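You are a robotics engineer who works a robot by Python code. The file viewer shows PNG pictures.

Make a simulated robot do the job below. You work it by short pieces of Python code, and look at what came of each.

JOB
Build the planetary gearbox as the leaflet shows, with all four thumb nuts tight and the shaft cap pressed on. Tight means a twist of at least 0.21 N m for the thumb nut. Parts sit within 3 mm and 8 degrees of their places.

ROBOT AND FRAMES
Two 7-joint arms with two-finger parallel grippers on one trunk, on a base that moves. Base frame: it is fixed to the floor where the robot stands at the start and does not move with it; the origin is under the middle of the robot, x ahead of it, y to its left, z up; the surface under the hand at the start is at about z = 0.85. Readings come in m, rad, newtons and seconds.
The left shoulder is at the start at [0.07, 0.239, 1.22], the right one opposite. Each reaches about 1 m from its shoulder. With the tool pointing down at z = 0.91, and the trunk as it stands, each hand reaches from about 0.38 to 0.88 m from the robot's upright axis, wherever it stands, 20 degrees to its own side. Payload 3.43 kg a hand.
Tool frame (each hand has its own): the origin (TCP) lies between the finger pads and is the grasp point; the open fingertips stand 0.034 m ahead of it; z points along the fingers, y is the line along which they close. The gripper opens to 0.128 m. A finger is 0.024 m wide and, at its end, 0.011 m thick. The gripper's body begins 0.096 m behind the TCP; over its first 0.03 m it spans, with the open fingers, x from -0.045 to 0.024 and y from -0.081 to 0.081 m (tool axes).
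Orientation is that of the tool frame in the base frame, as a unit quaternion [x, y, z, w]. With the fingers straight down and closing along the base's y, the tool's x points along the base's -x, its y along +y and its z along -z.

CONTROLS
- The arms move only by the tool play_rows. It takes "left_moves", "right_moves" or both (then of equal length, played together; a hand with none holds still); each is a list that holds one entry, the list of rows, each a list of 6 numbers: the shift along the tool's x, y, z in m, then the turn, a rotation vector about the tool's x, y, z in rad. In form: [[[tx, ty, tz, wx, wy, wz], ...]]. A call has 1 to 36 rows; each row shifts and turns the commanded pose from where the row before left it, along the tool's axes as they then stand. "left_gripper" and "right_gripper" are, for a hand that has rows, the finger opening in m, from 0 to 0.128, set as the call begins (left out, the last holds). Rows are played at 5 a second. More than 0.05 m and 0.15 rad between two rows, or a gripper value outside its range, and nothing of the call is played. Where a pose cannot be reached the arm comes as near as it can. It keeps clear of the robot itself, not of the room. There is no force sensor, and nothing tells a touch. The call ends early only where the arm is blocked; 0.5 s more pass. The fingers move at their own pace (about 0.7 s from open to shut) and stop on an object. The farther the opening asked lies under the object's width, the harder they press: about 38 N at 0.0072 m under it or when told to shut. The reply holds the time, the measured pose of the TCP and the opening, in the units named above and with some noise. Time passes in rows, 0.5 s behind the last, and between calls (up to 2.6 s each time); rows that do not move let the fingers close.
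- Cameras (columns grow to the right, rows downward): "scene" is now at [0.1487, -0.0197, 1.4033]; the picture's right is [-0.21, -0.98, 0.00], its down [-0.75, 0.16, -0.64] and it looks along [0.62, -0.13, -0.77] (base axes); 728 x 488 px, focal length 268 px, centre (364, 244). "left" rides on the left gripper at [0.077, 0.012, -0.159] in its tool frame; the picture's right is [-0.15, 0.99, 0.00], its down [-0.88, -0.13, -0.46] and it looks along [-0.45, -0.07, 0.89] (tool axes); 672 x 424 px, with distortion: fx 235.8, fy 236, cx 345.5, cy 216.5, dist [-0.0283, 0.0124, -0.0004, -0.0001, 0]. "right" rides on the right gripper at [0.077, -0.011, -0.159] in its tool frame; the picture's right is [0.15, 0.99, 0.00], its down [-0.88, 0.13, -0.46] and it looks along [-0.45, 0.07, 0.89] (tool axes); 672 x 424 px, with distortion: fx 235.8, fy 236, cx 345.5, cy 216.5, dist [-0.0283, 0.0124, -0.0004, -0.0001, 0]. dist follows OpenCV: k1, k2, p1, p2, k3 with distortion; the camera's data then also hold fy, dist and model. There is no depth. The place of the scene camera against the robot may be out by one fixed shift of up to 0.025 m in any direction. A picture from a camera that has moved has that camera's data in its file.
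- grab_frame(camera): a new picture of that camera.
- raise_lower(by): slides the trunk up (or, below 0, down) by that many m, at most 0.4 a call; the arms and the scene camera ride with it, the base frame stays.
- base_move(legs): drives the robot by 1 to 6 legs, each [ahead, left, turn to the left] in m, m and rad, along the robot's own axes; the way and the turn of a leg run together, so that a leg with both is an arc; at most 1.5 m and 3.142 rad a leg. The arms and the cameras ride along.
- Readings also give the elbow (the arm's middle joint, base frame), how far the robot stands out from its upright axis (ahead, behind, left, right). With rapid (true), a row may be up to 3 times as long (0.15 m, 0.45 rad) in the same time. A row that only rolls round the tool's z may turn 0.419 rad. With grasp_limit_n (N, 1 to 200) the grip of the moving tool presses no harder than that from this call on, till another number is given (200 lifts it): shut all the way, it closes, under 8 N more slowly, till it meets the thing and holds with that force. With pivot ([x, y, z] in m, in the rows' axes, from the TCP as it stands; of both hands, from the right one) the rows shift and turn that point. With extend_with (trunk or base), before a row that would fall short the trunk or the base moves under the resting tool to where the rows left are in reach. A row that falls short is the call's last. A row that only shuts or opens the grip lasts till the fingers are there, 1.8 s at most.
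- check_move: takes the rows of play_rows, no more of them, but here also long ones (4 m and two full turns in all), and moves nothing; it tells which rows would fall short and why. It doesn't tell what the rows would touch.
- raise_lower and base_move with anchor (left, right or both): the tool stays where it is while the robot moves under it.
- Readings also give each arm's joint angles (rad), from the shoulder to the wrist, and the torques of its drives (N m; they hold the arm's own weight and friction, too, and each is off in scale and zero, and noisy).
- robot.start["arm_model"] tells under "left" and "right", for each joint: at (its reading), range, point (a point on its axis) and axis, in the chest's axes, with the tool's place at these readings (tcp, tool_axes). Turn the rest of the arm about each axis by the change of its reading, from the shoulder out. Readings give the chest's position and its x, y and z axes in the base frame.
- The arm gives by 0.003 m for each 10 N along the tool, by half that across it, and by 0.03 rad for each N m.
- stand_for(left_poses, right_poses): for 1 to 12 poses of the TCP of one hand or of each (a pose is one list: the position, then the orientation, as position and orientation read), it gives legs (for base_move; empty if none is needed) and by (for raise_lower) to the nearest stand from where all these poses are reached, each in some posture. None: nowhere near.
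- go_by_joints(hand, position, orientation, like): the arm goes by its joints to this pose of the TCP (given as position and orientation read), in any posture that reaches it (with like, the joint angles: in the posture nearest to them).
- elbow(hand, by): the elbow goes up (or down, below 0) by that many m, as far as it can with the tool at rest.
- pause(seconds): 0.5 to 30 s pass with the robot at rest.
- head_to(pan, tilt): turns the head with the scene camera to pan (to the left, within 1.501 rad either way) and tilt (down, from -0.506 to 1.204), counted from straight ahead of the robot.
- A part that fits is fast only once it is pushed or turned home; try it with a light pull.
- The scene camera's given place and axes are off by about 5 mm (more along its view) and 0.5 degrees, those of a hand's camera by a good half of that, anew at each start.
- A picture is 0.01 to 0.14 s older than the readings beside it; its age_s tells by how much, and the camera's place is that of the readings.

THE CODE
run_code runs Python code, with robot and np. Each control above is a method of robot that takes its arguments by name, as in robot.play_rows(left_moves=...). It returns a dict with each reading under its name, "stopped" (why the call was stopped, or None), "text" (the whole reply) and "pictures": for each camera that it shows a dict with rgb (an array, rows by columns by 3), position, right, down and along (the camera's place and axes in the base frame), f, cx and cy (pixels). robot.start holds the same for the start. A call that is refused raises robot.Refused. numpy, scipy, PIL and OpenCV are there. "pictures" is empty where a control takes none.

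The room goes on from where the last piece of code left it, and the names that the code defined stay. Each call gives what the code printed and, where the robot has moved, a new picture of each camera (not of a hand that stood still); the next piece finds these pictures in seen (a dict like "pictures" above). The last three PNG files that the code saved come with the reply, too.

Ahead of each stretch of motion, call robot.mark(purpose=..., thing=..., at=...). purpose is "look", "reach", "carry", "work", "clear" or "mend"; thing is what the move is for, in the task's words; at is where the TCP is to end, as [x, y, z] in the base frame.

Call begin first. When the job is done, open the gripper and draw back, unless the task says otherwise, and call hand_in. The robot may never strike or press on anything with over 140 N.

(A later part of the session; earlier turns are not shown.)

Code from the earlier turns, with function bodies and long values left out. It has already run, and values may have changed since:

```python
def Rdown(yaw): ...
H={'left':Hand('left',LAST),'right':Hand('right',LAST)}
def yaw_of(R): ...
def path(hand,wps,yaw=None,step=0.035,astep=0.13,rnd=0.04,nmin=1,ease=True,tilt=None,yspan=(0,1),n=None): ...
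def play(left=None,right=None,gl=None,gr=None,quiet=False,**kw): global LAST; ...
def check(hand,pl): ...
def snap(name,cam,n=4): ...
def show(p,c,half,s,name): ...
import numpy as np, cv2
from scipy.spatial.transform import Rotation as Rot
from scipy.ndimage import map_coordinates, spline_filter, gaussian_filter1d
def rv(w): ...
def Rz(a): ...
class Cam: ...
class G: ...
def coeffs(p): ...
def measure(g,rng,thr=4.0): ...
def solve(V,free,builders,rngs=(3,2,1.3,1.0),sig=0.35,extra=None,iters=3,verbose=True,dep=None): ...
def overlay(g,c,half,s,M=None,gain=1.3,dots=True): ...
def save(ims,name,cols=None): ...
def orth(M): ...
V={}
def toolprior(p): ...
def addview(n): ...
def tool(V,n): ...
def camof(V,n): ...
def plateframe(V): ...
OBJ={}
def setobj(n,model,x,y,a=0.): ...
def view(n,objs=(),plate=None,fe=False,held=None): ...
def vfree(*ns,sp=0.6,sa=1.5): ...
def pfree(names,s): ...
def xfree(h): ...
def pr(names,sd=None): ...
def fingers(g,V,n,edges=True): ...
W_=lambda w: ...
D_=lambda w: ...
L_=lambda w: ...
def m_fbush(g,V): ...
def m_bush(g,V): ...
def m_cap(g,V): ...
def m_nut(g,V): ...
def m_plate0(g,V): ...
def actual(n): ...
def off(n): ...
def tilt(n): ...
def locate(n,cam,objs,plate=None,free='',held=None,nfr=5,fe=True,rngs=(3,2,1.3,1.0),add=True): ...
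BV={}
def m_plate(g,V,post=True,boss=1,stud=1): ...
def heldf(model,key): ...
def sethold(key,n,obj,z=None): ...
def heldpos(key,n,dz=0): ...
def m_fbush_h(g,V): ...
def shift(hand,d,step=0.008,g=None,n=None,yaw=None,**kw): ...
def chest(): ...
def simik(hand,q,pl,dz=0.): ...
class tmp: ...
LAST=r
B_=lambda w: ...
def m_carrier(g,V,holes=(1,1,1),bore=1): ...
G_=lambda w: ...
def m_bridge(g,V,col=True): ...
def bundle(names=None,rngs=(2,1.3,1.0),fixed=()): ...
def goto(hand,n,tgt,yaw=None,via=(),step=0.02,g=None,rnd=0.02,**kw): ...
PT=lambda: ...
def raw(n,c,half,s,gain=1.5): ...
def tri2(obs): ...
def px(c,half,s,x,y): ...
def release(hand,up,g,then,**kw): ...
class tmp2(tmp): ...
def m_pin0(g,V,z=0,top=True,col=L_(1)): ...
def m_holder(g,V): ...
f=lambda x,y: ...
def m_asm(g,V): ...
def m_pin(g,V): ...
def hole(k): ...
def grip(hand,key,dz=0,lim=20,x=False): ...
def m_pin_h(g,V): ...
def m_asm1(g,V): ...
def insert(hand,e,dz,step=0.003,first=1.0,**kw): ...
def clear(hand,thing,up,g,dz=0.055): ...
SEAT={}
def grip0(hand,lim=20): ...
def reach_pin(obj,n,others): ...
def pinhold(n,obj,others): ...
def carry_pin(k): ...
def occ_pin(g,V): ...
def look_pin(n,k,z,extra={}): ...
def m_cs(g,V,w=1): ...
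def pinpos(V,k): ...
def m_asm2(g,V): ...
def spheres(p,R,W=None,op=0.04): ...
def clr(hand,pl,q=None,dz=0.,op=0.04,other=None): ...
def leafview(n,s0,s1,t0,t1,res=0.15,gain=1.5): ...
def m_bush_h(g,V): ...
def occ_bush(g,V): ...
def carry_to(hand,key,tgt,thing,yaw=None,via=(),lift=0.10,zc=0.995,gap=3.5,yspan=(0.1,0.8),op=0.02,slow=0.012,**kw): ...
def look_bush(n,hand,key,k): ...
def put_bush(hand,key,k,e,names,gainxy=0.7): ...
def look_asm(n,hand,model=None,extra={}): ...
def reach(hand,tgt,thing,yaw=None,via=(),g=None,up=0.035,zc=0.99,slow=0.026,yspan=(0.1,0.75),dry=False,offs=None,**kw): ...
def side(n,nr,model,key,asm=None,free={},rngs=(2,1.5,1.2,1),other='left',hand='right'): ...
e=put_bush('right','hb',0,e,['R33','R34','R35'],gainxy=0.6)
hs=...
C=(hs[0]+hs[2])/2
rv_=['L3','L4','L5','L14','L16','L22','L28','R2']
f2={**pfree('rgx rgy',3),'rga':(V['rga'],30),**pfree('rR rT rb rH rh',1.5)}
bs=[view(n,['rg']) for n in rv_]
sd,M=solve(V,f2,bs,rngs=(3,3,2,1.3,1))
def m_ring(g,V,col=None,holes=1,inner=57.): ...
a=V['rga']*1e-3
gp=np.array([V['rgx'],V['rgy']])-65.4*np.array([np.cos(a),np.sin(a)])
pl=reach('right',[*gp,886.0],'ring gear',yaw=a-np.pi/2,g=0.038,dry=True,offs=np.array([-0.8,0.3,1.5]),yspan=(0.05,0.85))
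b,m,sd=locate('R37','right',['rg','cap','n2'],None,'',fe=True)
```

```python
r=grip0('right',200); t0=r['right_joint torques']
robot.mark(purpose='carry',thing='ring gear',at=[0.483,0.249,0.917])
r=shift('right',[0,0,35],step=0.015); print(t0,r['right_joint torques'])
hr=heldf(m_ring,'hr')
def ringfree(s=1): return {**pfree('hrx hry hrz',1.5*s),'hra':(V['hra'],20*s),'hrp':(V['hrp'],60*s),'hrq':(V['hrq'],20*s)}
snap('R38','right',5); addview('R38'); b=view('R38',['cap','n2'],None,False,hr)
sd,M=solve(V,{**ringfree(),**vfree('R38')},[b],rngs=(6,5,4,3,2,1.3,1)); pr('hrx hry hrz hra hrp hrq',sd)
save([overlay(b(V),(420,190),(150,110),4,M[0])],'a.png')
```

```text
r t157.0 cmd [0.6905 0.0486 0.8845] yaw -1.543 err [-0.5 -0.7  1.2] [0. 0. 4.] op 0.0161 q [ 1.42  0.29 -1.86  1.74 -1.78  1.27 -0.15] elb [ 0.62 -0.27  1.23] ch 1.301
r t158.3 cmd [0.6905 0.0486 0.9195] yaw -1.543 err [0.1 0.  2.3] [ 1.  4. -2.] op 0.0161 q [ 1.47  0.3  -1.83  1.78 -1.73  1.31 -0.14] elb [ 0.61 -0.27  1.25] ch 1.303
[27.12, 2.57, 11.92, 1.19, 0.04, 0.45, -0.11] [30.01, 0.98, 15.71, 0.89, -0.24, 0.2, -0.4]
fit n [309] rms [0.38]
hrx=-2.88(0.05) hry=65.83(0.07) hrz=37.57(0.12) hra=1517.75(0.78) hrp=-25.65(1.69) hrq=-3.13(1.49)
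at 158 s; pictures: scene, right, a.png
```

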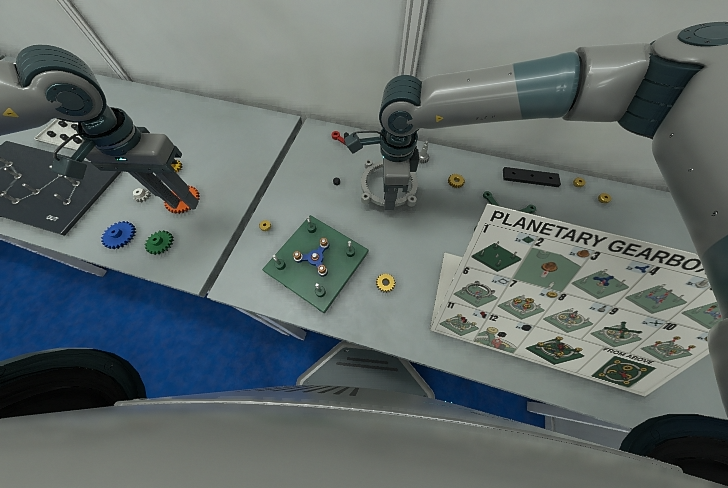

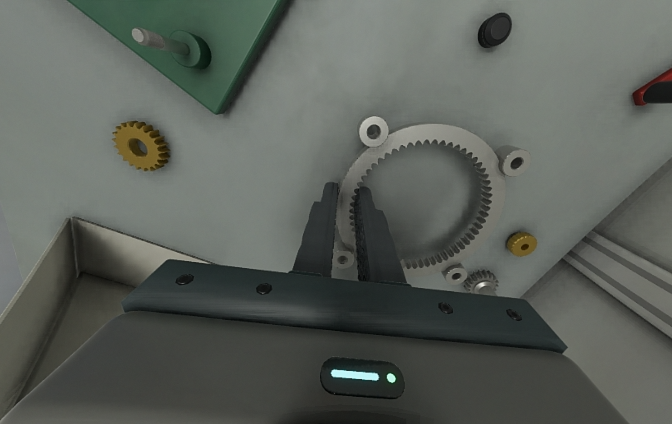

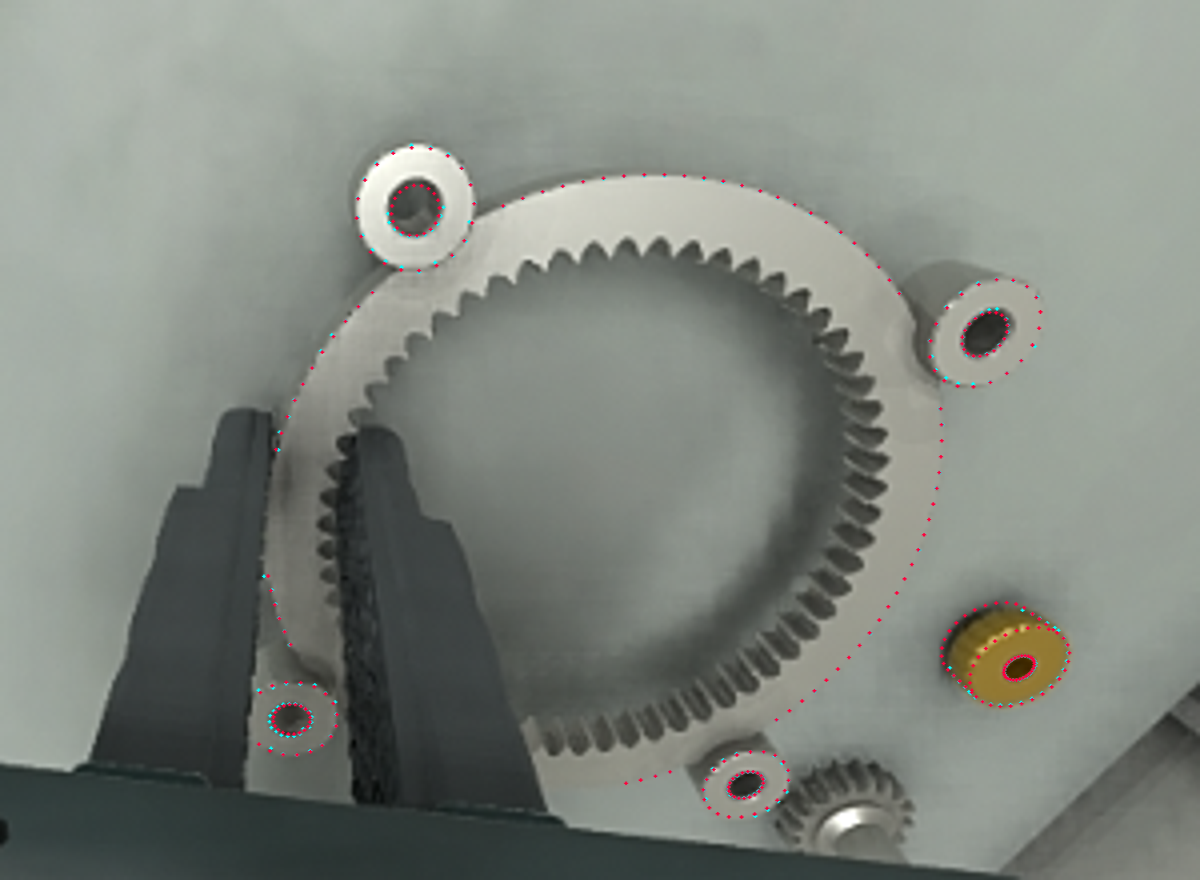

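```python
def heldR(key,n):
    return actual(n)[1]@np.diag([-1.,1,-1])@rv([V[key+'p']*1e-3,V[key+'q']*1e-3,0])@Rz(V[key+'a']*1e-3)
def held_cmd(key,pos,oyaw,n=None,offs=None):
    """commanded tool pose that puts the held part level at pos [mm] with yaw oyaw"""
    yw=oyaw-V[key+'a']*1e-3; T=Rz(yw)@rv([-V[key+'p']*1e-3,-V[key+'q']*1e-3,0])@Rz(-yw); R=T@Rdown(yw)
    p=np.array(pos,float)-R@np.array([V[key+'x'],V[key+'y'],V[key+'z']])
    if n is not None:
        w=tilt(n)*1e-3; yw-=w[2]; T=rv([-w[0],-w[1],0])@T; p=p*1e-3-off(n)
    else: p=(p-offs)*1e-3
    return p,yw,T
def herr(key,n,pos,oyaw):
    e=np.array(pos)-heldpos(key,n); w=Rot.from_matrix(Rz(oyaw)@heldR(key,n).T).as_rotvec()*1e3; print('err',np.round(e,2),'rot mrad',np.round(w,1)); return e,w
RY=V['Pa']*1e-3-np.pi/2; ZST=V['tz']+V['Pt']+V['Sh']
p,yw,T=held_cmd('hr',[V['Px'],V['Py'],ZST+6],RY,offs=np.array([-0.5,0.8,2.0])); print(p,yw)
cur=H['right'].p.copy()
pl=path('right',[cur+[0,0,0.08],[p[0],p[1],1.0],p],yaw=yw,tilt=T,step=0.03,rnd=0.04,yspan=(0.15,0.8)); clr('right',pl)
r=play(right=pl)
def look_ring(n,asm=None):
    b,m,sd=locate(n,'right',['n1'],asm or m_asm2,{**ringfree(.5),'csa':(V['csa'],10)},hr,fe=False,rngs=(3,2,1.3,1)); pr('hrx hry hrz hra hrp hrq',sd); return b,m
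b,m=look_ring('R39'); e,w=herr('hr','R39',[V['Px'],V['Py'],ZST],RY)
bb,mm,sd=side('L30','R39',m_ring,'hr')
save([overlay(b(V),(410,180),(150,120),4,m)],'a.png'); save([overlay(bb(V),(105,130),(105,120),4,mm)],'b.png')
```

```text
[0.4817 0.2486 0.9627] -2.0558607092870385
right rows 17 {'leaf': (0.095, 'arm2', 0), 'wall': (0.203, 'body', 0), 'rwall': (0.467, 'arm2', 2), 'other': (0.089, 'cam', 15)} q [ 1.48 -0.22 -1.8   1.93 -1.75  1.43  1.04] margin [1.4  0.19 0.75 0.53 1.11 0.55 1.96]
r t162.3 cmd [0.4817 0.2486 0.9627] yaw -2.056 err [-0.1 -0.5  0.1] [7. 4. 4.] op 0.0161 q [ 1.49 -0.22 -1.8   1.95 -1.75  1.42  1.05] elb [ 0.62 -0.05  1.26] ch 1.302
fit n [508] rms [0.35]
R39 off [ 0.93 -0.5   1.01] tilt [6.3 2.5 3.8] at [482.67 248.12 963.71]
hrx=-2.78(0.05) hry=65.84(0.06) hrz=38.11(0.11) hra=1516.40(0.73) hrp=-30.38(1.48) hrq=-3.45(1.43)
err [-1.52  0.76 -4.11] rot mrad [-8.3 -6.9 -2.5]
fit n [411] rms [0.37]
at 162 s; pictures: scene, right, a.png, b.png
```

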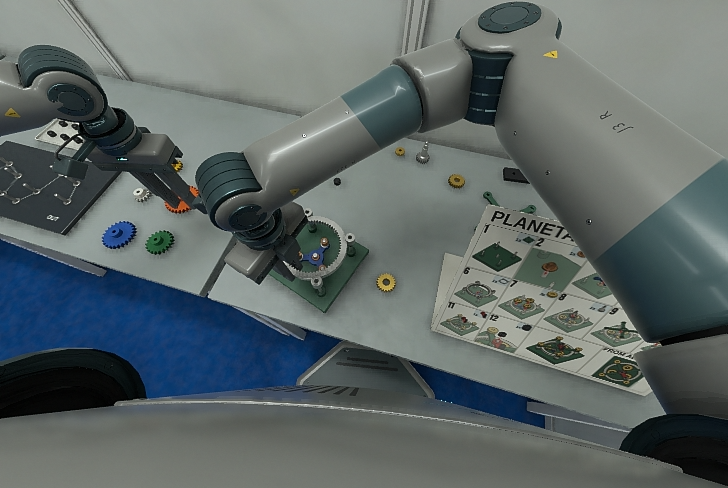

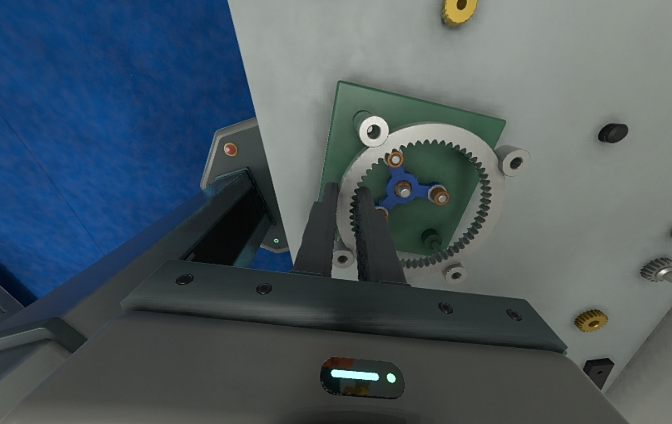

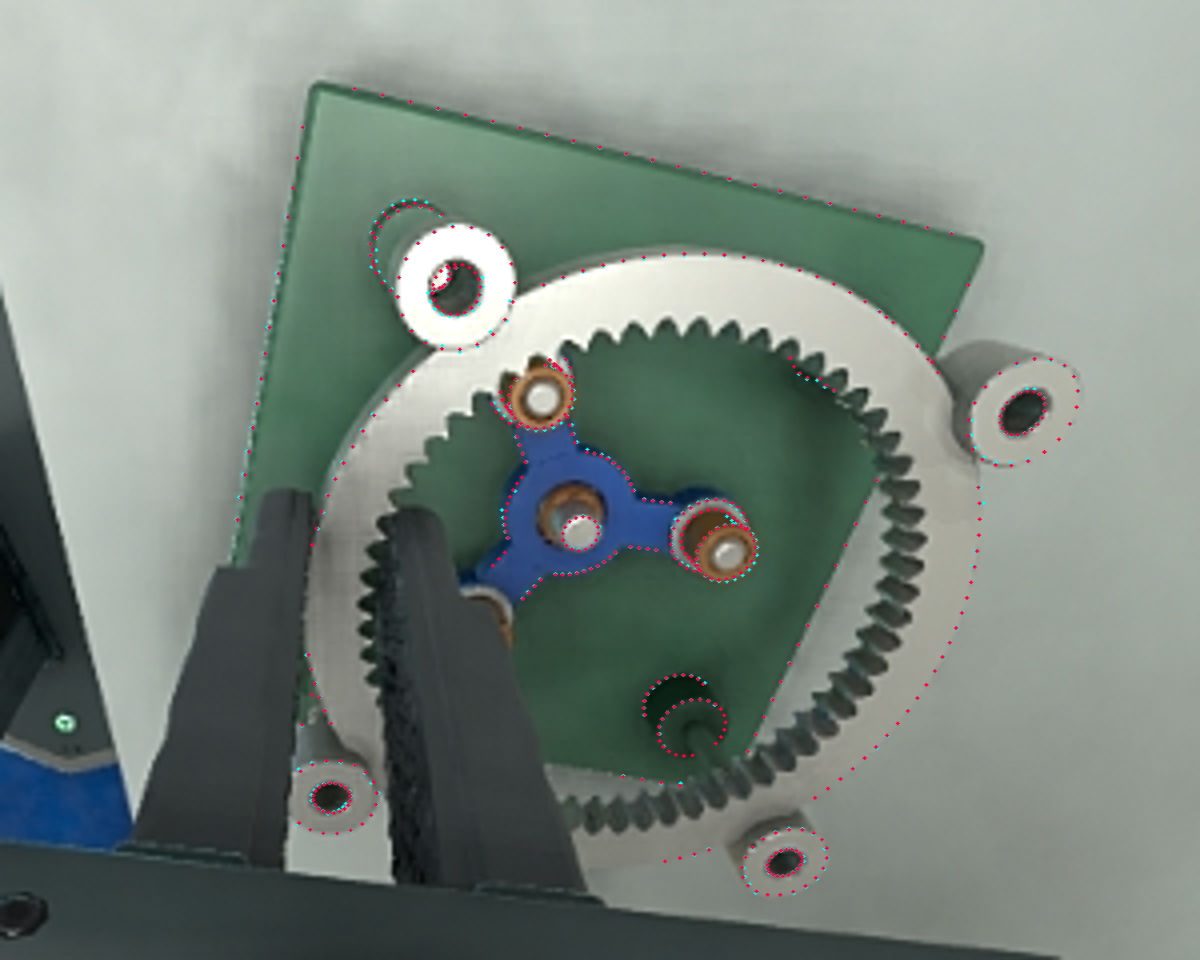

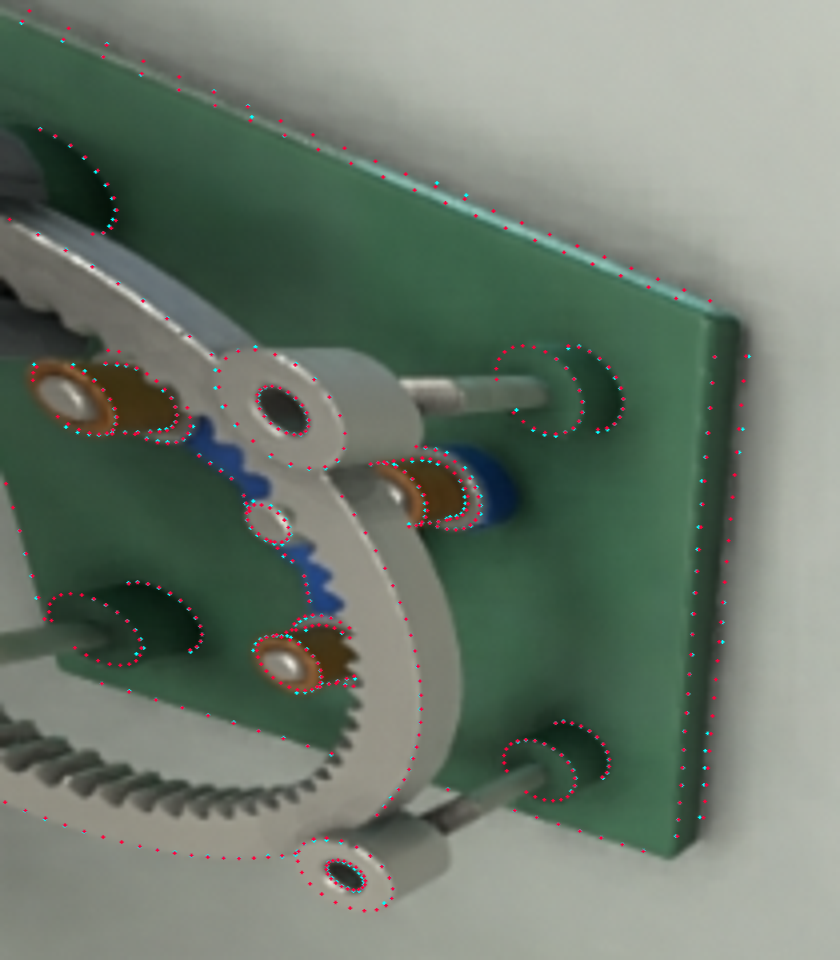

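```python
def joint(nr,nl,free,rngs=(1.5,1.2,1)):
    sd,M=solve(V,{**vfree(nr,nl,sp=.8,sa=1.8),**free},[BV[nr],BV[nl]],rngs=rngs); return sd,M
sd,M=joint('R39','L30',ringfree(.5)); pr('hrx hry hrz hra hrp hrq',sd); e,w=herr('hr','R39',[V['Px'],V['Py'],ZST],RY)
def goheld(hand,key,n,pos,oyaw,**kw):
    p,yw,T=held_cmd(key,pos,oyaw,n); kw.setdefault('step',0.004); return play(**{hand:path(hand,[p],yaw=yw,tilt=T,**kw)})
r=goheld('right','hr','R39',[V['Px']+0.25,V['Py']-0.2,ZST+2.2],RY,nmin=2)
b,m=look_ring('R40'); bb,mm,sd=side('L31','R40',m_ring,'hr'); sd,M=joint('R40','L31',ringfree(.5)); pr('hrx hry hrz hra hrp hrq',sd); e,w=herr('hr','R40',[V['Px'],V['Py'],ZST],RY)
save([raw('R40',(373,131),(25,25),10,1.2),raw('L31',(80,112),(35,25),10,1.4)],'a.png')
```

```text
fit n [509, 409] rms [0.34, 0.37]
hrx=-2.80(0.05) hry=65.85(0.06) hrz=38.15(0.10) hra=1516.22(0.67) hrp=-29.46(1.21) hrq=-3.22(1.21)
err [-1.5   0.78 -4.07] rot mrad [-7.9 -5.5 -2.2]
r t163.1 cmd [0.4804 0.2496 0.9602] yaw -2.058 err [0.7 0.2 0.2] [ 5.  4. -4.] op 0.0161 q [ 1.49 -0.22 -1.8   1.95 -1.75  1.43  1.06] elb [ 0.62 -0.05  1.26] ch 1.302
fit n [513] rms [0.35]
R40 off [ 1.24 -0.05  1.86] tilt [ 3.1  3.7 -3. ] at [481.6  249.57 962.11]
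hrx=-2.80(0.05) hry=65.84(0.06) hrz=38.14(0.11) hra=1516.00(0.73) hrp=-30.67(1.46) hrq=-3.73(1.44)
fit n [455] rms [0.4]
fit n [515, 451] rms [0.35, 0.4]
hrx=-2.81(0.05) hry=65.87(0.06) hrz=38.18(0.10) hra=1515.89(0.66) hrp=-29.70(1.20) hrq=-3.62(1.20)
err [-0.33  0.27 -3.07] rot mrad [ 3.6 -1.8  7.2]
at 163 s; pictures: scene, a.png
```

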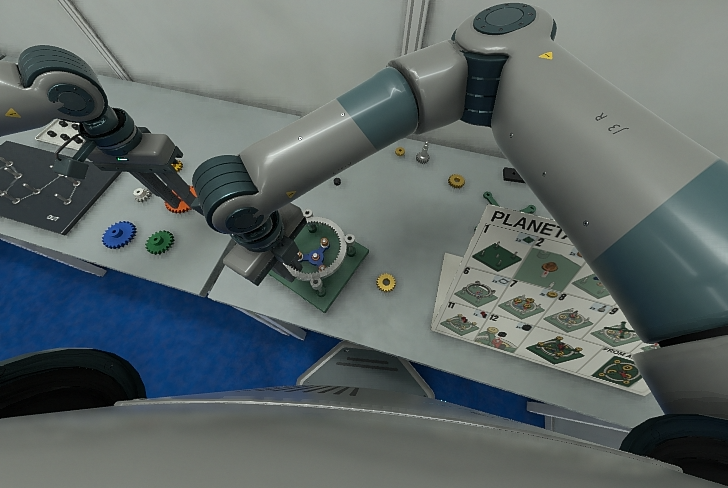

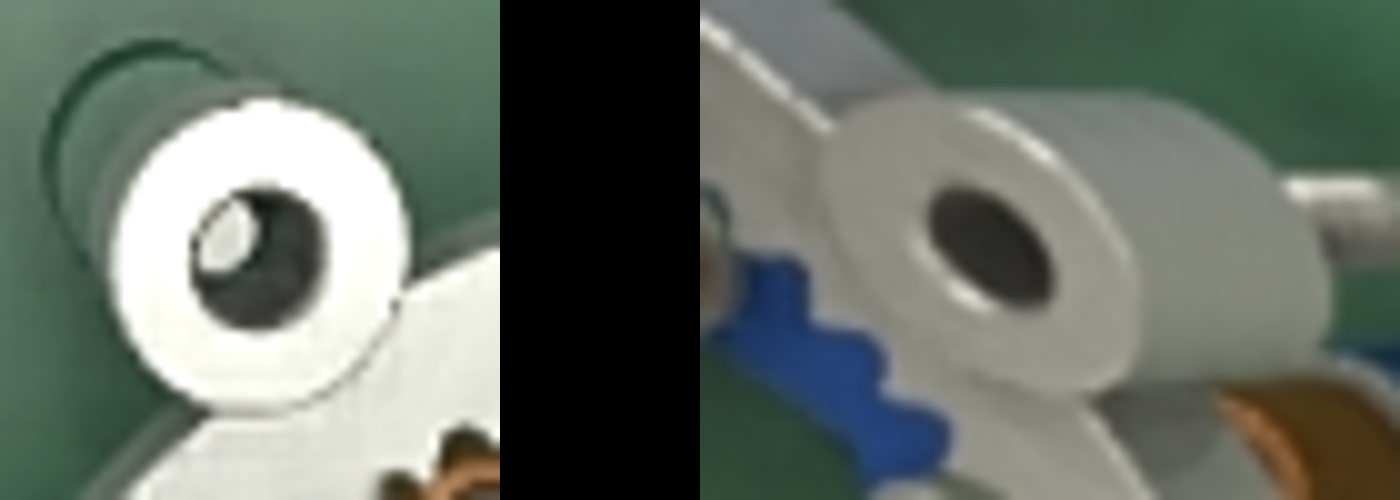

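```python
robot.mark(purpose='work',thing='ring gear on the studs',at=[0.481,0.249,0.918])
cur=H['right'].p.copy(); y0=H['right'].yaw
pl=path('right',[cur+np.array([-0.25,0,-1.0])*1e-3],yaw=y0+0.002,n=1)
with tmp2('right',pl[-1]): pl+=path('right',[cur+np.array([-0.25,0,-9.5])*1e-3],n=3,ease=False)
r=play(right=pl)
b,m=look_ring('R41'); bb,mm,sd=side('L32','R41',m_ring,'hr'); sd,M=joint('R41','L32',ringfree(.5)); pr('hrx hry hrz hra hrp hrq',sd); e,w=herr('hr','R41',[V['Px'],V['Py'],ZST],RY)
save([raw('R41',(373,131),(25,25),10,1.2),raw('L32',(85,112),(35,25),10,1.4)],'a.png')
```

```text
r t164.2 cmd [0.4801 0.2496 0.9507] yaw -2.056 err [-0.6  0.2  2.1] [-3. -6.  1.] op 0.0161 q [ 1.48 -0.24 -1.82  1.94 -1.76  1.43  1.06] elb [ 0.62 -0.04  1.26] ch 1.302
fit n [525] rms [0.35]
R41 off [0.35 0.   3.04] tilt [-2.8 -2.7  1. ] at [480.47 249.62 953.79]
hrx=-2.75(0.05) hry=65.82(0.06) hrz=38.12(0.11) hra=1518.03(0.73) hrp=-32.39(1.49) hrq=-5.63(1.45)
fit n [436] rms [0.4]
fit n [526, 436] rms [0.35, 0.39]
hrx=-2.75(0.05) hry=65.85(0.06) hrz=38.16(0.10) hra=1517.80(0.66) hrp=-31.41(1.22) hrq=-6.00(1.21)
err [0.35 0.04 4.65] rot mrad [10.7  1.7 -0.7]
at 164 s; pictures: scene, right, a.png
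```

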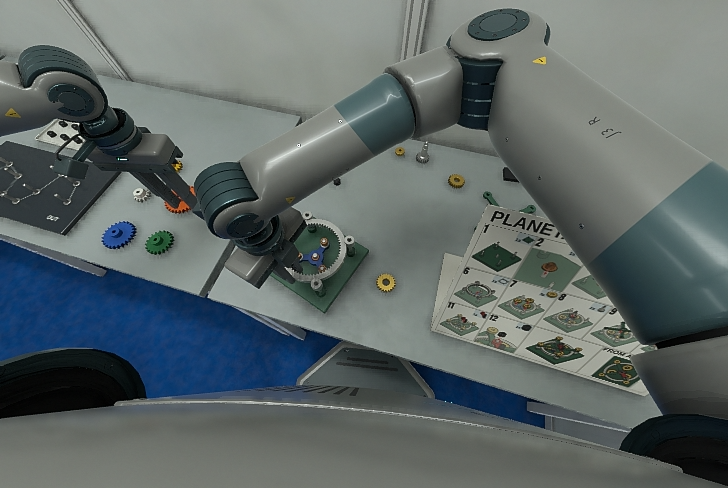

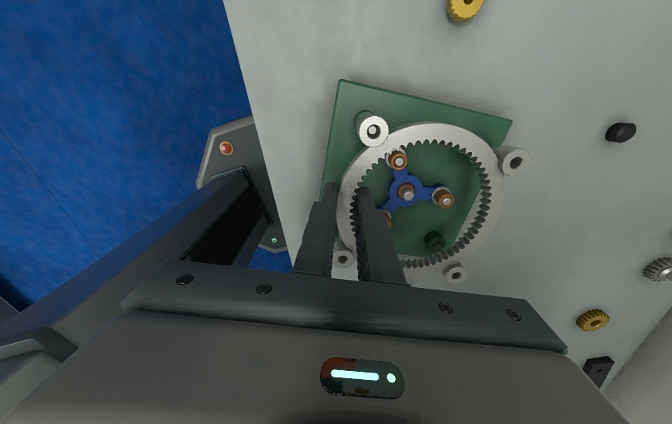

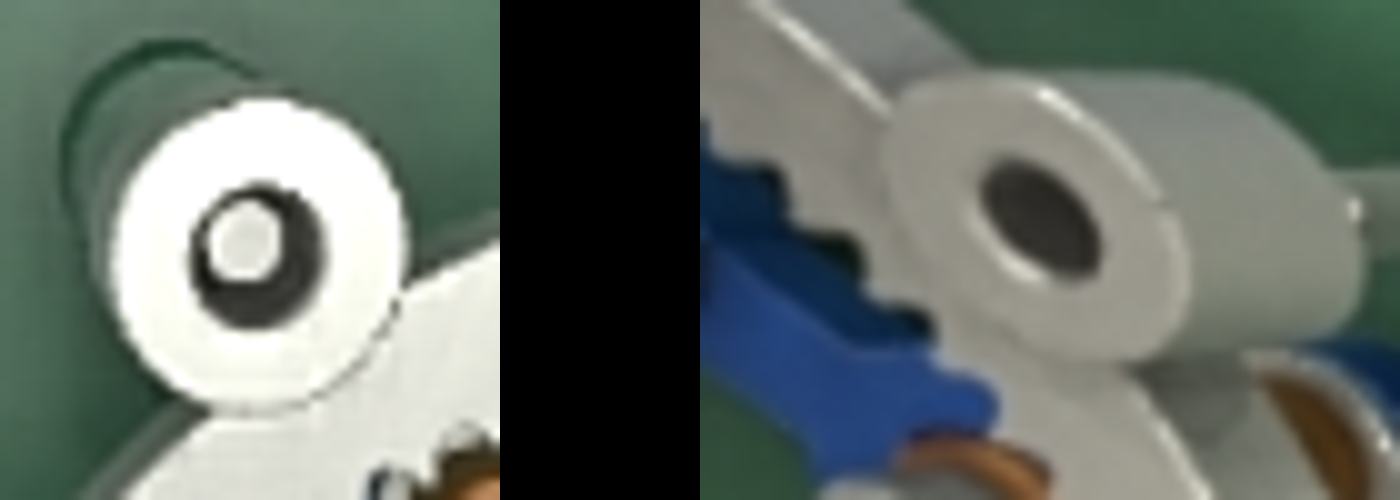

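```python
r=shift('right',[0.15,0,-35],step=0.007)
ZR=V['tz']+V['Pt']+V['Bh']
b,m=look_ring('R42'); bb,mm,sd=side('L33','R42',m_ring,'hr'); sd,M=joint('R42','L33',ringfree(.5)); pr('hrx hry hrz hra hrp hrq',sd); e,w=herr('hr','R42',[V['Px'],V['Py'],ZR],RY); print(r['right_joint torques'])
save([overlay(bb(V),(105,130),(105,120),3.5,M[1])],'a.png')
```

```text
r t165.8 cmd [0.4803 0.2496 0.9157] yaw -2.056 err [-0.9 -0.9  3.3] [-9. -9.  1.] op 0.0161 q [ 1.43 -0.24 -1.88  1.91 -1.82  1.4   1.06] elb [ 0.62 -0.04  1.24] ch 1.302
fit n [490] rms [0.38]
R42 off [ 0.12 -0.17  4.6 ] tilt [-5.4 -8.8  0.6] at [480.38 249.45 920.35]
hrx=-2.60(0.05) hry=65.71(0.07) hrz=38.20(0.13) hra=1519.04(0.82) hrp=-29.65(1.69) hrq=-6.03(1.66)
fit n [395] rms [0.42]
fit n [489, 398] rms [0.38, 0.42]
hrx=-2.61(0.05) hry=65.74(0.06) hrz=38.28(0.10) hra=1519.44(0.73) hrp=-28.02(1.39) hrq=-6.12(1.21)
err [ 0.26  0.14 -4.47] rot mrad [15.1 11.3 -2. ]
[20.13, -4.85, 14.58, 2.35, 0.13, -0.68, -0.25]
at 166 s; pictures: scene, right, a.png
```

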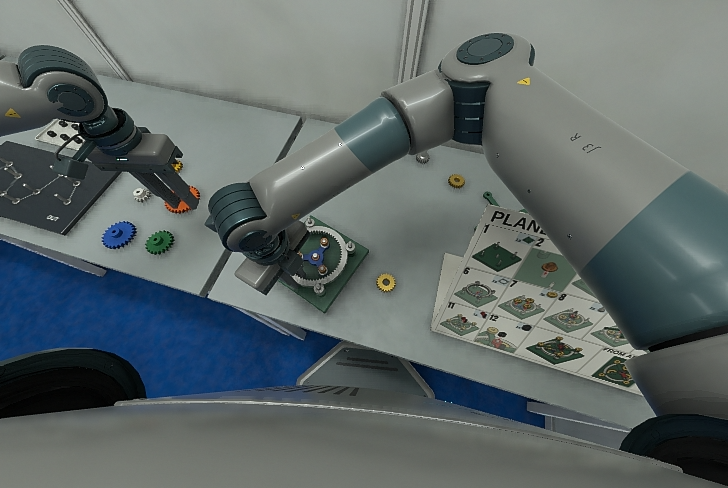

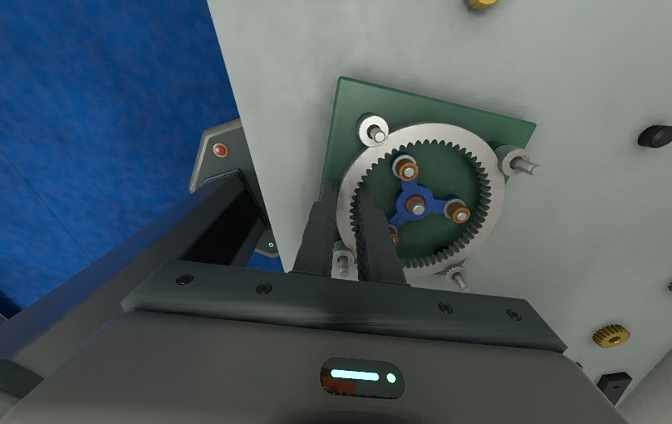

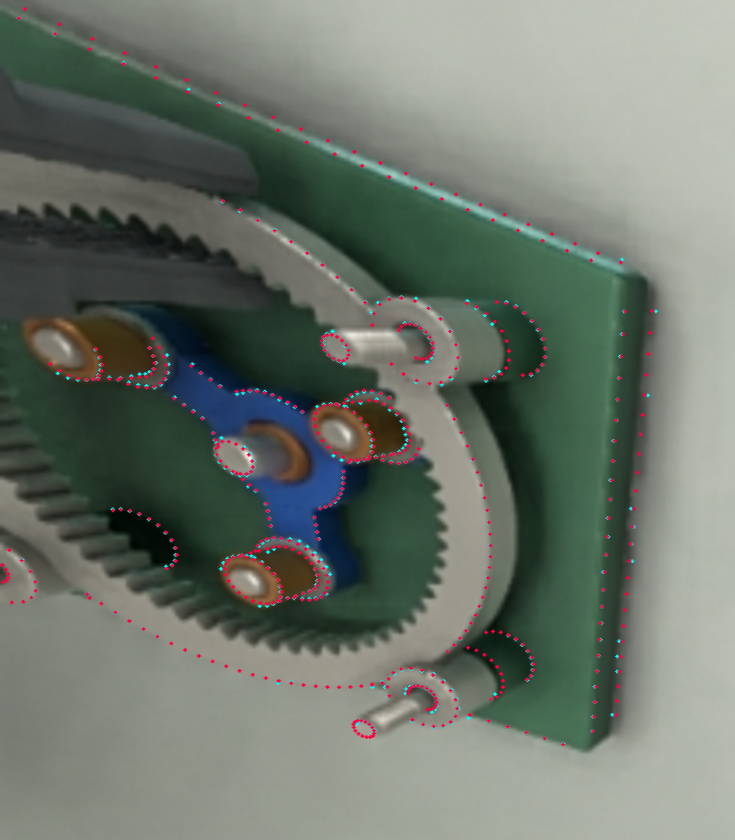

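```python
r=shift('right',[0.3,0.3,-4.0],n=2)
r=clear('right','ring gear',2.5,0.028,dz=0.06)
V.update(rsx=V['Px'],rsy=V['Py'],rsz=0.,rsa=RY*1e3,rsp=0.,rsq=0.)
def ringframe(V): return [V['rsx'],V['rsy'],V['tz']+V['Pt']+V['Bh']+V['rsz']],rv([V['rsp']*1e-3,V['rsq']*1e-3,0])@Rz(V['rsa']*1e-3)
def m_asm3(g,V):
    m_asm2(g,V); g.frame(*ringframe(V),'rs:'); m_ring(g,V,holes=0)
rf={**pfree('rsx rsy',.5),'rsz':(0,3),'rsa':(V['rsa'],5),'rsp':(0,20),'rsq':(0,20)}
b,m,sd=locate('R43','right',['n1'],m_asm3,{**rf,'csa':(V['csa'],20)},None,fe=False,rngs=(4,3,2,1.3,1))
b2_,m2,sd=locate('L34','left',['n1'],m_asm3,rf,None,fe=False)
sd,M=joint('R43','L34',{**rf,'csa':(V['csa'],20),**pfree('csx csy',.5)}); pr(list(rf)+['csa','csx','csy','Px','Py'],sd)
save([overlay(b(V),(400,170),(115,100),4,M[0]),raw('L34',(105,130),(105,100),4,1.3)],'a.png')
```

```text
r t166.4 cmd [0.4806 0.2499 0.9117] yaw -2.056 err [-1.  -1.1  6.8] [-3. -6.  1.] op 0.0161 q [ 1.43 -0.24 -1.88  1.9  -1.82  1.4   1.06] elb [ 0.62 -0.04  1.24] ch 1.303
r t168.2 cmd [0.4806 0.2499 0.9717] yaw -2.056 err [0.3 0.2 1.5] [-6.  2.  1.] op 0.028 q [ 1.52 -0.23 -1.79  1.94 -1.71  1.44  1.06] elb [ 0.62 -0.04  1.27] ch 1.301
fit n [512] rms [0.32]
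R43 off [0.34 0.91 1.31] tilt [-4.6  2.6  1.1] at [480.91 250.83 973.05]
fit n [528] rms [0.39]
L34 off [-1.71  0.55  0.35] tilt [ 2.   1.4 -1.2] at [618.29 500.55 990.35]
fit n [513, 530] rms [0.32, 0.39]
rsx=538.83(0.06) rsy=216.03(0.09) rsz=1.96(0.13) rsa=-537.95(0.97) rsp=0.07(1.37) rsq=-1.72(1.89) csa=-2566.58(1.26) csx=539.31(0.06) csy=216.37(0.07) Px=539.03 Py=215.84
at 168 s; pictures: scene, right, a.png
```

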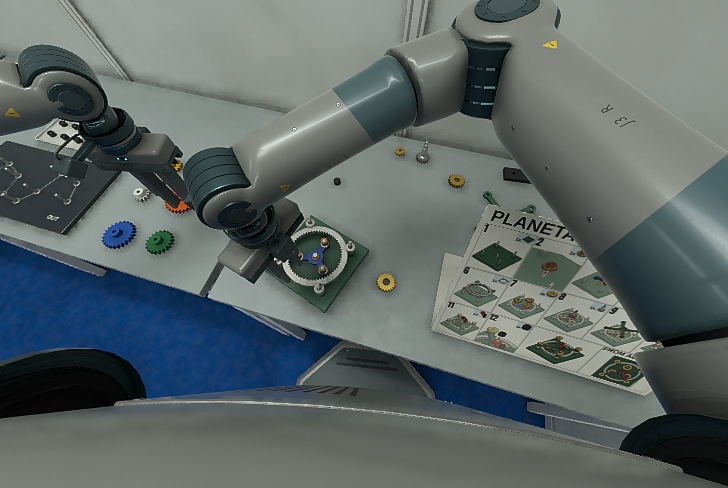

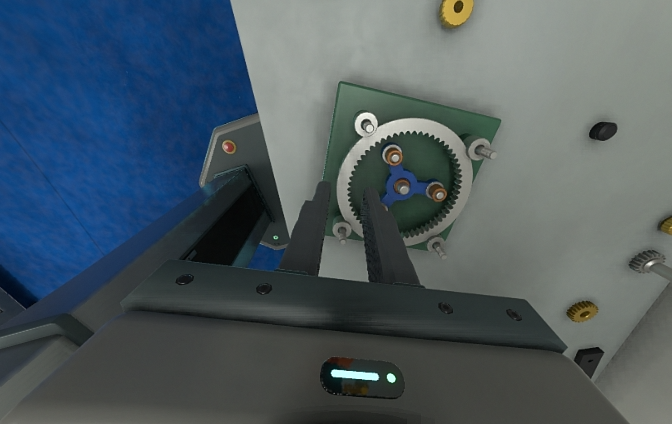

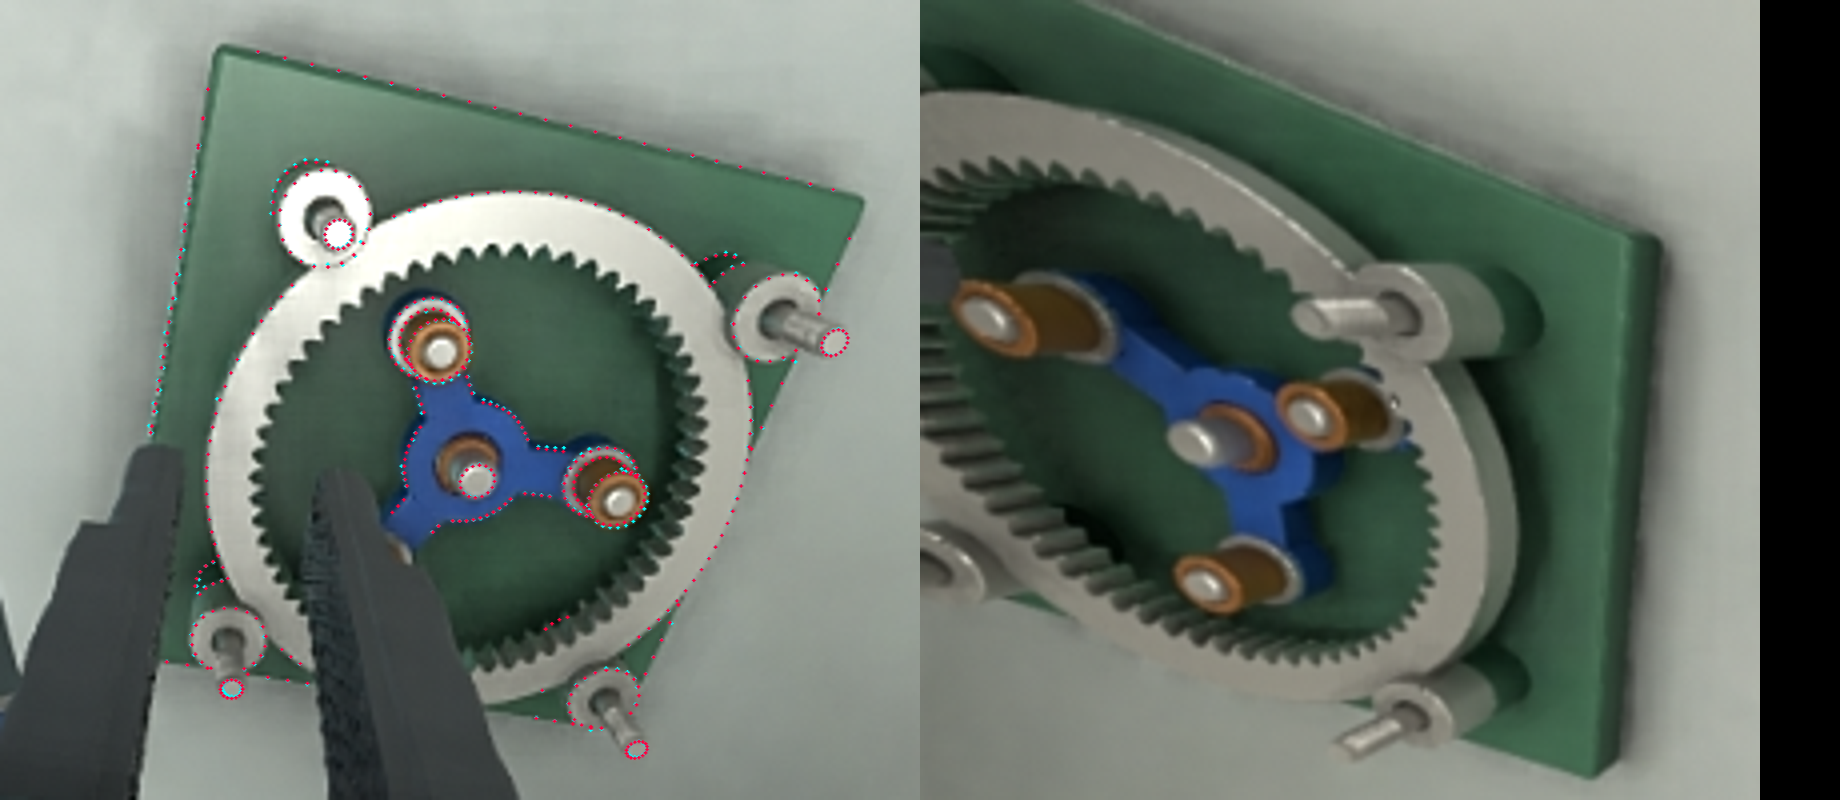

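```python
V['Bh2']=V['rsz']
def polar(n,o,R,z,rs,na=1440):
    c=camof(V,n); a=np.arange(na)*2*np.pi/na; A,Rr=np.meshgrid(a,rs)
    X=np.stack([Rr*np.cos(A),Rr*np.sin(A),np.full(A.shape,float(z))],-1).reshape(-1,3)@R.T+o; u=c.proj(X)
    im=np.stack([map_coordinates(cc,[u[:,1],u[:,0]],order=3,prefilter=False,mode='nearest') for cc in coeffs(c.p)],-1).reshape(A.shape+(3,))
    g=G(c); fingers(g,V,n,False); Xm=X.reshape(A.shape+(3,))[len(rs)//2]; um=c.proj(Xm); h,w=c.p['mask'].shape
    ok=(um[:,0]>2)&(um[:,0]<w-3)&(um[:,1]>2)&(um[:,1]<h-3); ok[ok]&=c.p['mask'][um[ok,1].astype(int),um[ok,0].astype(int)]; ok&=g.visible(Xm)
    return a,im,ok
def phase(a,sig,ok,N,per=3,show=True):
    """angle (rad, mod pitch) of the maxima of sig"""
    from scipy.ndimage import uniform_filter1d,minimum_filter1d
    L=int(round(len(a)/N)); s=sig-uniform_filter1d(sig,L,mode='wrap'); ok=minimum_filter1d(ok.astype(int),L+1,mode='wrap')>0
    zc=s*np.exp(1j*N*a)*ok; tot=zc.sum(); ph=np.angle(tot)/N
    if show:
        sec=[zc[i:i+L*per].sum() for i in range(0,len(a)-L*per+1,L*per)]
        print('  phase %.2f deg; sectors'%np.degrees(ph),[round(float(np.degrees(np.angle(z/tot)/N)),1) if abs(z)>0.25*abs(tot)/len(sec) else None for z in sec])
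    return ph
def count(a,sig,ok,lo,hi): F=np.abs(np.fft.rfft((sig-sig[ok].mean())*ok)); return lo+int(F[lo:hi].argmax())
strips=[]
for n,(o,R) in (('R37',(np.array([V['rgx'],V['rgy'],V['tz']]),Rz(V['rga']*1e-3))),('R43',(np.array(ringframe(V)[0]),ringframe(V)[1]))):
    a,im,ok=polar(n,o,R,V['rT'],np.arange(55,66,.25)); sig=-im[22:28].mean((0,2)); print(n,count(a,sig,ok,40,80)); phase(a,sig,ok,60,6); strips.append(np.clip(im*1.3,0,255).astype(np.uint8).repeat(2,0))
V.update(gT_=10.,gi_=8.3)
def m_gear0(g,V): g.cyl(0,0,22.5,0,V['gT_'],hole=V['gi_'],top=0,bot=0,sil=0,hw=D_(1),n=32)
for nm,vs,xy0 in (('g1',['R26','R29','R36','R12','R19','R37','L9','L18'],(491,50)),('g2',['R9','R10','R17'],(797,-144)),('g3',['R3','R30'],(457,-557))):
    setobj(nm,m_gear0,*xy0); sd,M=solve(V,{**pfree([nm+'x',nm+'y'],3),**(pfree('gT_ gi_',1) if nm=='g1' else {})},[view(n,[nm]) for n in vs],rngs=(4,3,2,1.3,1)); pr([nm+'x',nm+'y','gT_','gi_'])
    for n in vs[:3]:
        a,im,ok=polar(n,np.array([V[nm+'x'],V[nm+'y'],V['tz']]),np.eye(3),V['gT_'],np.arange(15,26,.25),1260); sig=(im[...,0]-im[...,2]*.5)[18:25].mean(0); print(n,count(a,sig,ok,12,30),end=''); phase(a,sig,ok,21,3)
    strips.append(np.clip(im*1.3,0,255).astype(np.uint8).repeat(2,0))
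save(strips,'a.png',1)
```

```text
R37 60
  phase 2.88 deg; sectors [0.1, -0.0, -0.1, -0.1, 0.0, 0.1, 0.2, None, 0.1, 0.1]
R43 60
  phase 2.97 deg; sectors [-0.1, -0.2, -0.2, -0.1, 0.1, 0.3, 0.3, None, 0.1, -0.0]
fit n [32, 32, 32, 32, 32, 31, 32, 32] rms [0.27, 0.27, 0.28, 0.42, 0.39, 0.51, 0.24, 0.4]
g1x=492.65 g1y=51.61 gT_=10.09 gi_=8.46
R26 21  phase -1.70 deg; sectors [-1.6, -0.0, -0.0, 1.1, 1.9, 0.3, -1.5]
R29 21  phase -1.68 deg; sectors [-1.6, -0.5, 0.3, 1.1, 2.0, 0.6, -1.7]
R36 21  phase -1.73 deg; sectors [-1.3, -0.5, 0.5, 1.0, 1.3, 0.4, -1.6]
fit n [32, 32, 31] rms [0.37, 0.54, 0.45]
g2x=798.08 g2y=-142.88 gT_=10.09 gi_=8.46
R9 21  phase -6.78 deg; sectors [0.5, -0.7, -1.1, -0.3, 0.3, 0.4, 0.5]
R10 21  phase -6.82 deg; sectors [0.8, 0.0, -0.4, -0.2, -0.2, -0.2, 0.5]
R17 21  phase -6.67 deg; sectors [1.6, -0.3, -2.4, -1.8, -0.1, 0.7, 1.9]
fit n [25, 32] rms [0.47, 0.36]
g3x=457.12 g3y=-556.07 gT_=10.09 gi_=8.46
R3 21  phase -5.49 deg; sectors [-1.2, -1.1, None, None, 2.6, 1.7, -0.3]
R30 21  phase -4.67 deg; sectors [-1.7, 0.1, 0.1, 0.1, 0.2, 0.5, -0.5]
at 168 s; pictures: a.png
```

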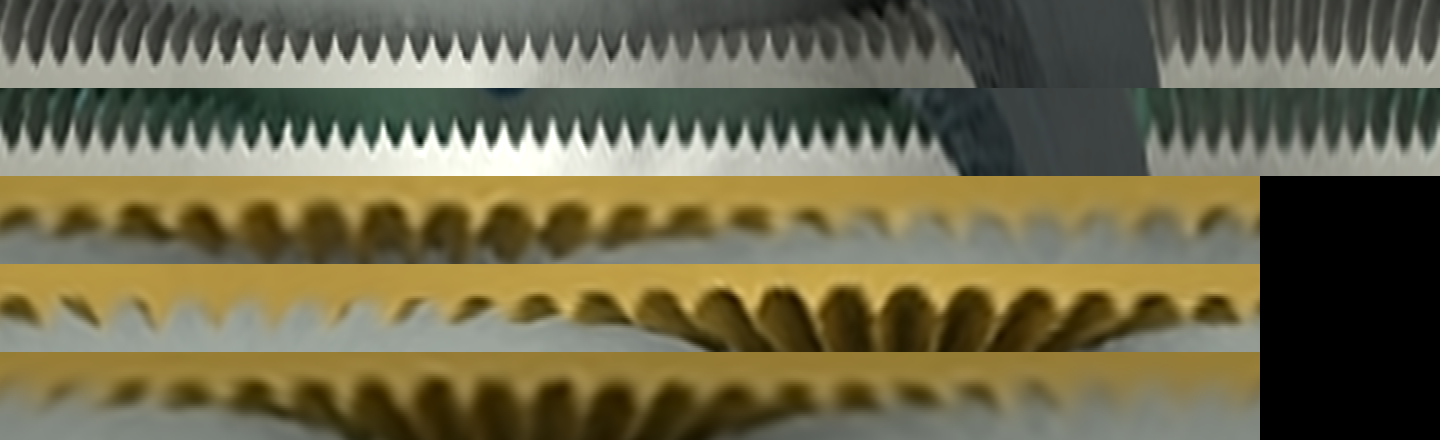

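```python
V.update(gw1=1.7,gw2=0.45)
def teeth(g,N,r1,w1,r2,w2,z,w,n=2,nm='t'):
    if not g.on: return
    a=np.repeat(np.arange(N)*2*np.pi/N,2*n); s=np.tile(np.repeat([-1.,1.],n),N); t=np.tile((np.arange(n)+.5)/n,2*N)
    rr=r1+(r2-r1)*t; ww=s*(w1+(w2-w1)*t); c,sn=np.cos(a),np.sin(a); dr,dw=(r2-r1)+0*t,s*(w2-w1); L=np.hypot(dr,dw)
    g.add(np.stack([rr*c-ww*sn,rr*sn+ww*c,z+0*c],1),np.stack([dr*c-dw*sn,dr*sn+dw*c,0*c],1)/L[:,None],w,nm,out=np.stack([-s*sn,s*c,0*c],1))
COL['yel']=-np.array([1,0.,-.5])*.8
def m_gear(g,V,hole=1):
    g.cyl(0,0,19.,0,V['gT_'],hole=V['gi_'],top=0,bot=0,sil=0,hw=(.5,'dark') if hole else 0,n=32); teeth(g,21,19.4,V['gw1'],22.,V['gw2'],V['gT_'],(.5,'yel'))
GV={'g1':['R26','R29','R36','R12','R19','R37','L9','L18'],'g2':['R9','R10','R17'],'g3':['R3','R30']}
for nm,ph in (('g1',-1.7),('g2',-6.75),('g3',-4.9)):
    OBJ[nm]=m_gear; V[nm+'a']=np.radians(ph)*1e3
    bs=[view(n,[nm]) for n in GV[nm]]
    sd,M=solve(V,{**pfree([nm+'x',nm+'y'],1),nm+'a':(V[nm+'a'],20),**(pfree('gT_ gi_ gw1 gw2',.4) if nm=='g1' else {})},bs,rngs=(1.5,1.2,1,1)); pr([nm+'x',nm+'y',nm+'a','gT_','gi_','gw1','gw2'],sd)
    if nm=='g1': ims=[overlay(bs[5](V),(105,155),(40,35),8,M[5]),overlay(bs[0](V),(208,175),(40,35),8,M[0])]
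save(ims,'a.png')
PP=2*np.pi/21
def mesh_theta(phi): return phi+60/21*(V['rsa']*1e-3+np.radians(3.0)-phi)
def wrap(a,p): return (a+p/2)%p-p/2
def gripyaw(nm,pref):  # closing line through a tooth
    return pref+wrap(V[nm+'a']*1e-3-np.pi/2-pref,PP/2)
for yw in (-0.47,-0.2,-1.0,0.3):
    pl=reach('right',[V['g1x'],V['g1y'],888],'planet gear',yaw=yw,g=0.06,dry=True,up=0.02)
```

```text
fit n [116, 116, 116, 116, 109, 103, 109, 115] rms [0.27, 0.24, 0.22, 0.31, 0.33, 0.45, 0.37, 0.31]
g1x=492.59(0.03) g1y=51.66(0.04) g1a=-29.10(1.14) gT_=10.96(0.06) gi_=8.74(0.04) gw1=1.34(0.05) gw2=0.59(0.05)
fit n [116, 115, 116] rms [0.2, 0.23, 0.35]
g2x=797.99(0.04) g2y=-143.18(0.04) g2a=-118.32(1.57) gT_=10.96 gi_=8.74 gw1=1.34 gw2=0.59
fit n [88, 98] rms [0.26, 0.64]
g3x=457.65(0.05) g3y=-556.36(0.07) g3a=-86.72(2.62) gT_=10.96 gi_=8.74 gw1=1.34 gw2=0.59
right rows 28 {'leaf': (0.019, 'arm4', 27), 'wall': (0.225, 'arm2', 19), 'rwall': (0.482, 'arm1', 19), 'other': (0.089, 'cam', 0)} q [ 1.48  0.2  -2.09  2.28 -2.02  1.26 -0.54] margin [1.32 0.18 0.48 0.15 0.84 0.56 1.95]
right rows 32 {'leaf': (0.021, 'arm4', 31), 'wall': (0.225, 'arm2', 22), 'rwall': (0.482, 'arm1', 21), 'other': (0.089, 'cam', 0)} q [ 1.49  0.19 -2.1   2.28 -2.02  1.25 -0.8 ] margin [1.31 0.18 0.46 0.15 0.84 0.56 1.95]
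right rows 20 {'leaf': (0.015, 'arm4', 19), 'wall': (0.225, 'arm2', 12), 'rwall': (0.48, 'arm1', 12), 'other': (0.089, 'cam', 0)} q [ 1.45  0.22 -2.06  2.28 -2.03  1.3  -0.03] margin [1.35 0.18 0.5  0.15 0.84 0.56 1.94]
right rows 40 {'leaf': (0.025, 'arm4', 39), 'wall': (0.225, 'arm2', 28), 'rwall': (0.484, 'arm1', 28), 'other': (0.089, 'cam', 0)} q [ 1.52  0.18 -2.13  2.28 -2.02  1.22 -1.29] margin [1.29 0.18 0.44 0.15 0.84 0.56 1.71]
at 168 s; pictures: a.png
```

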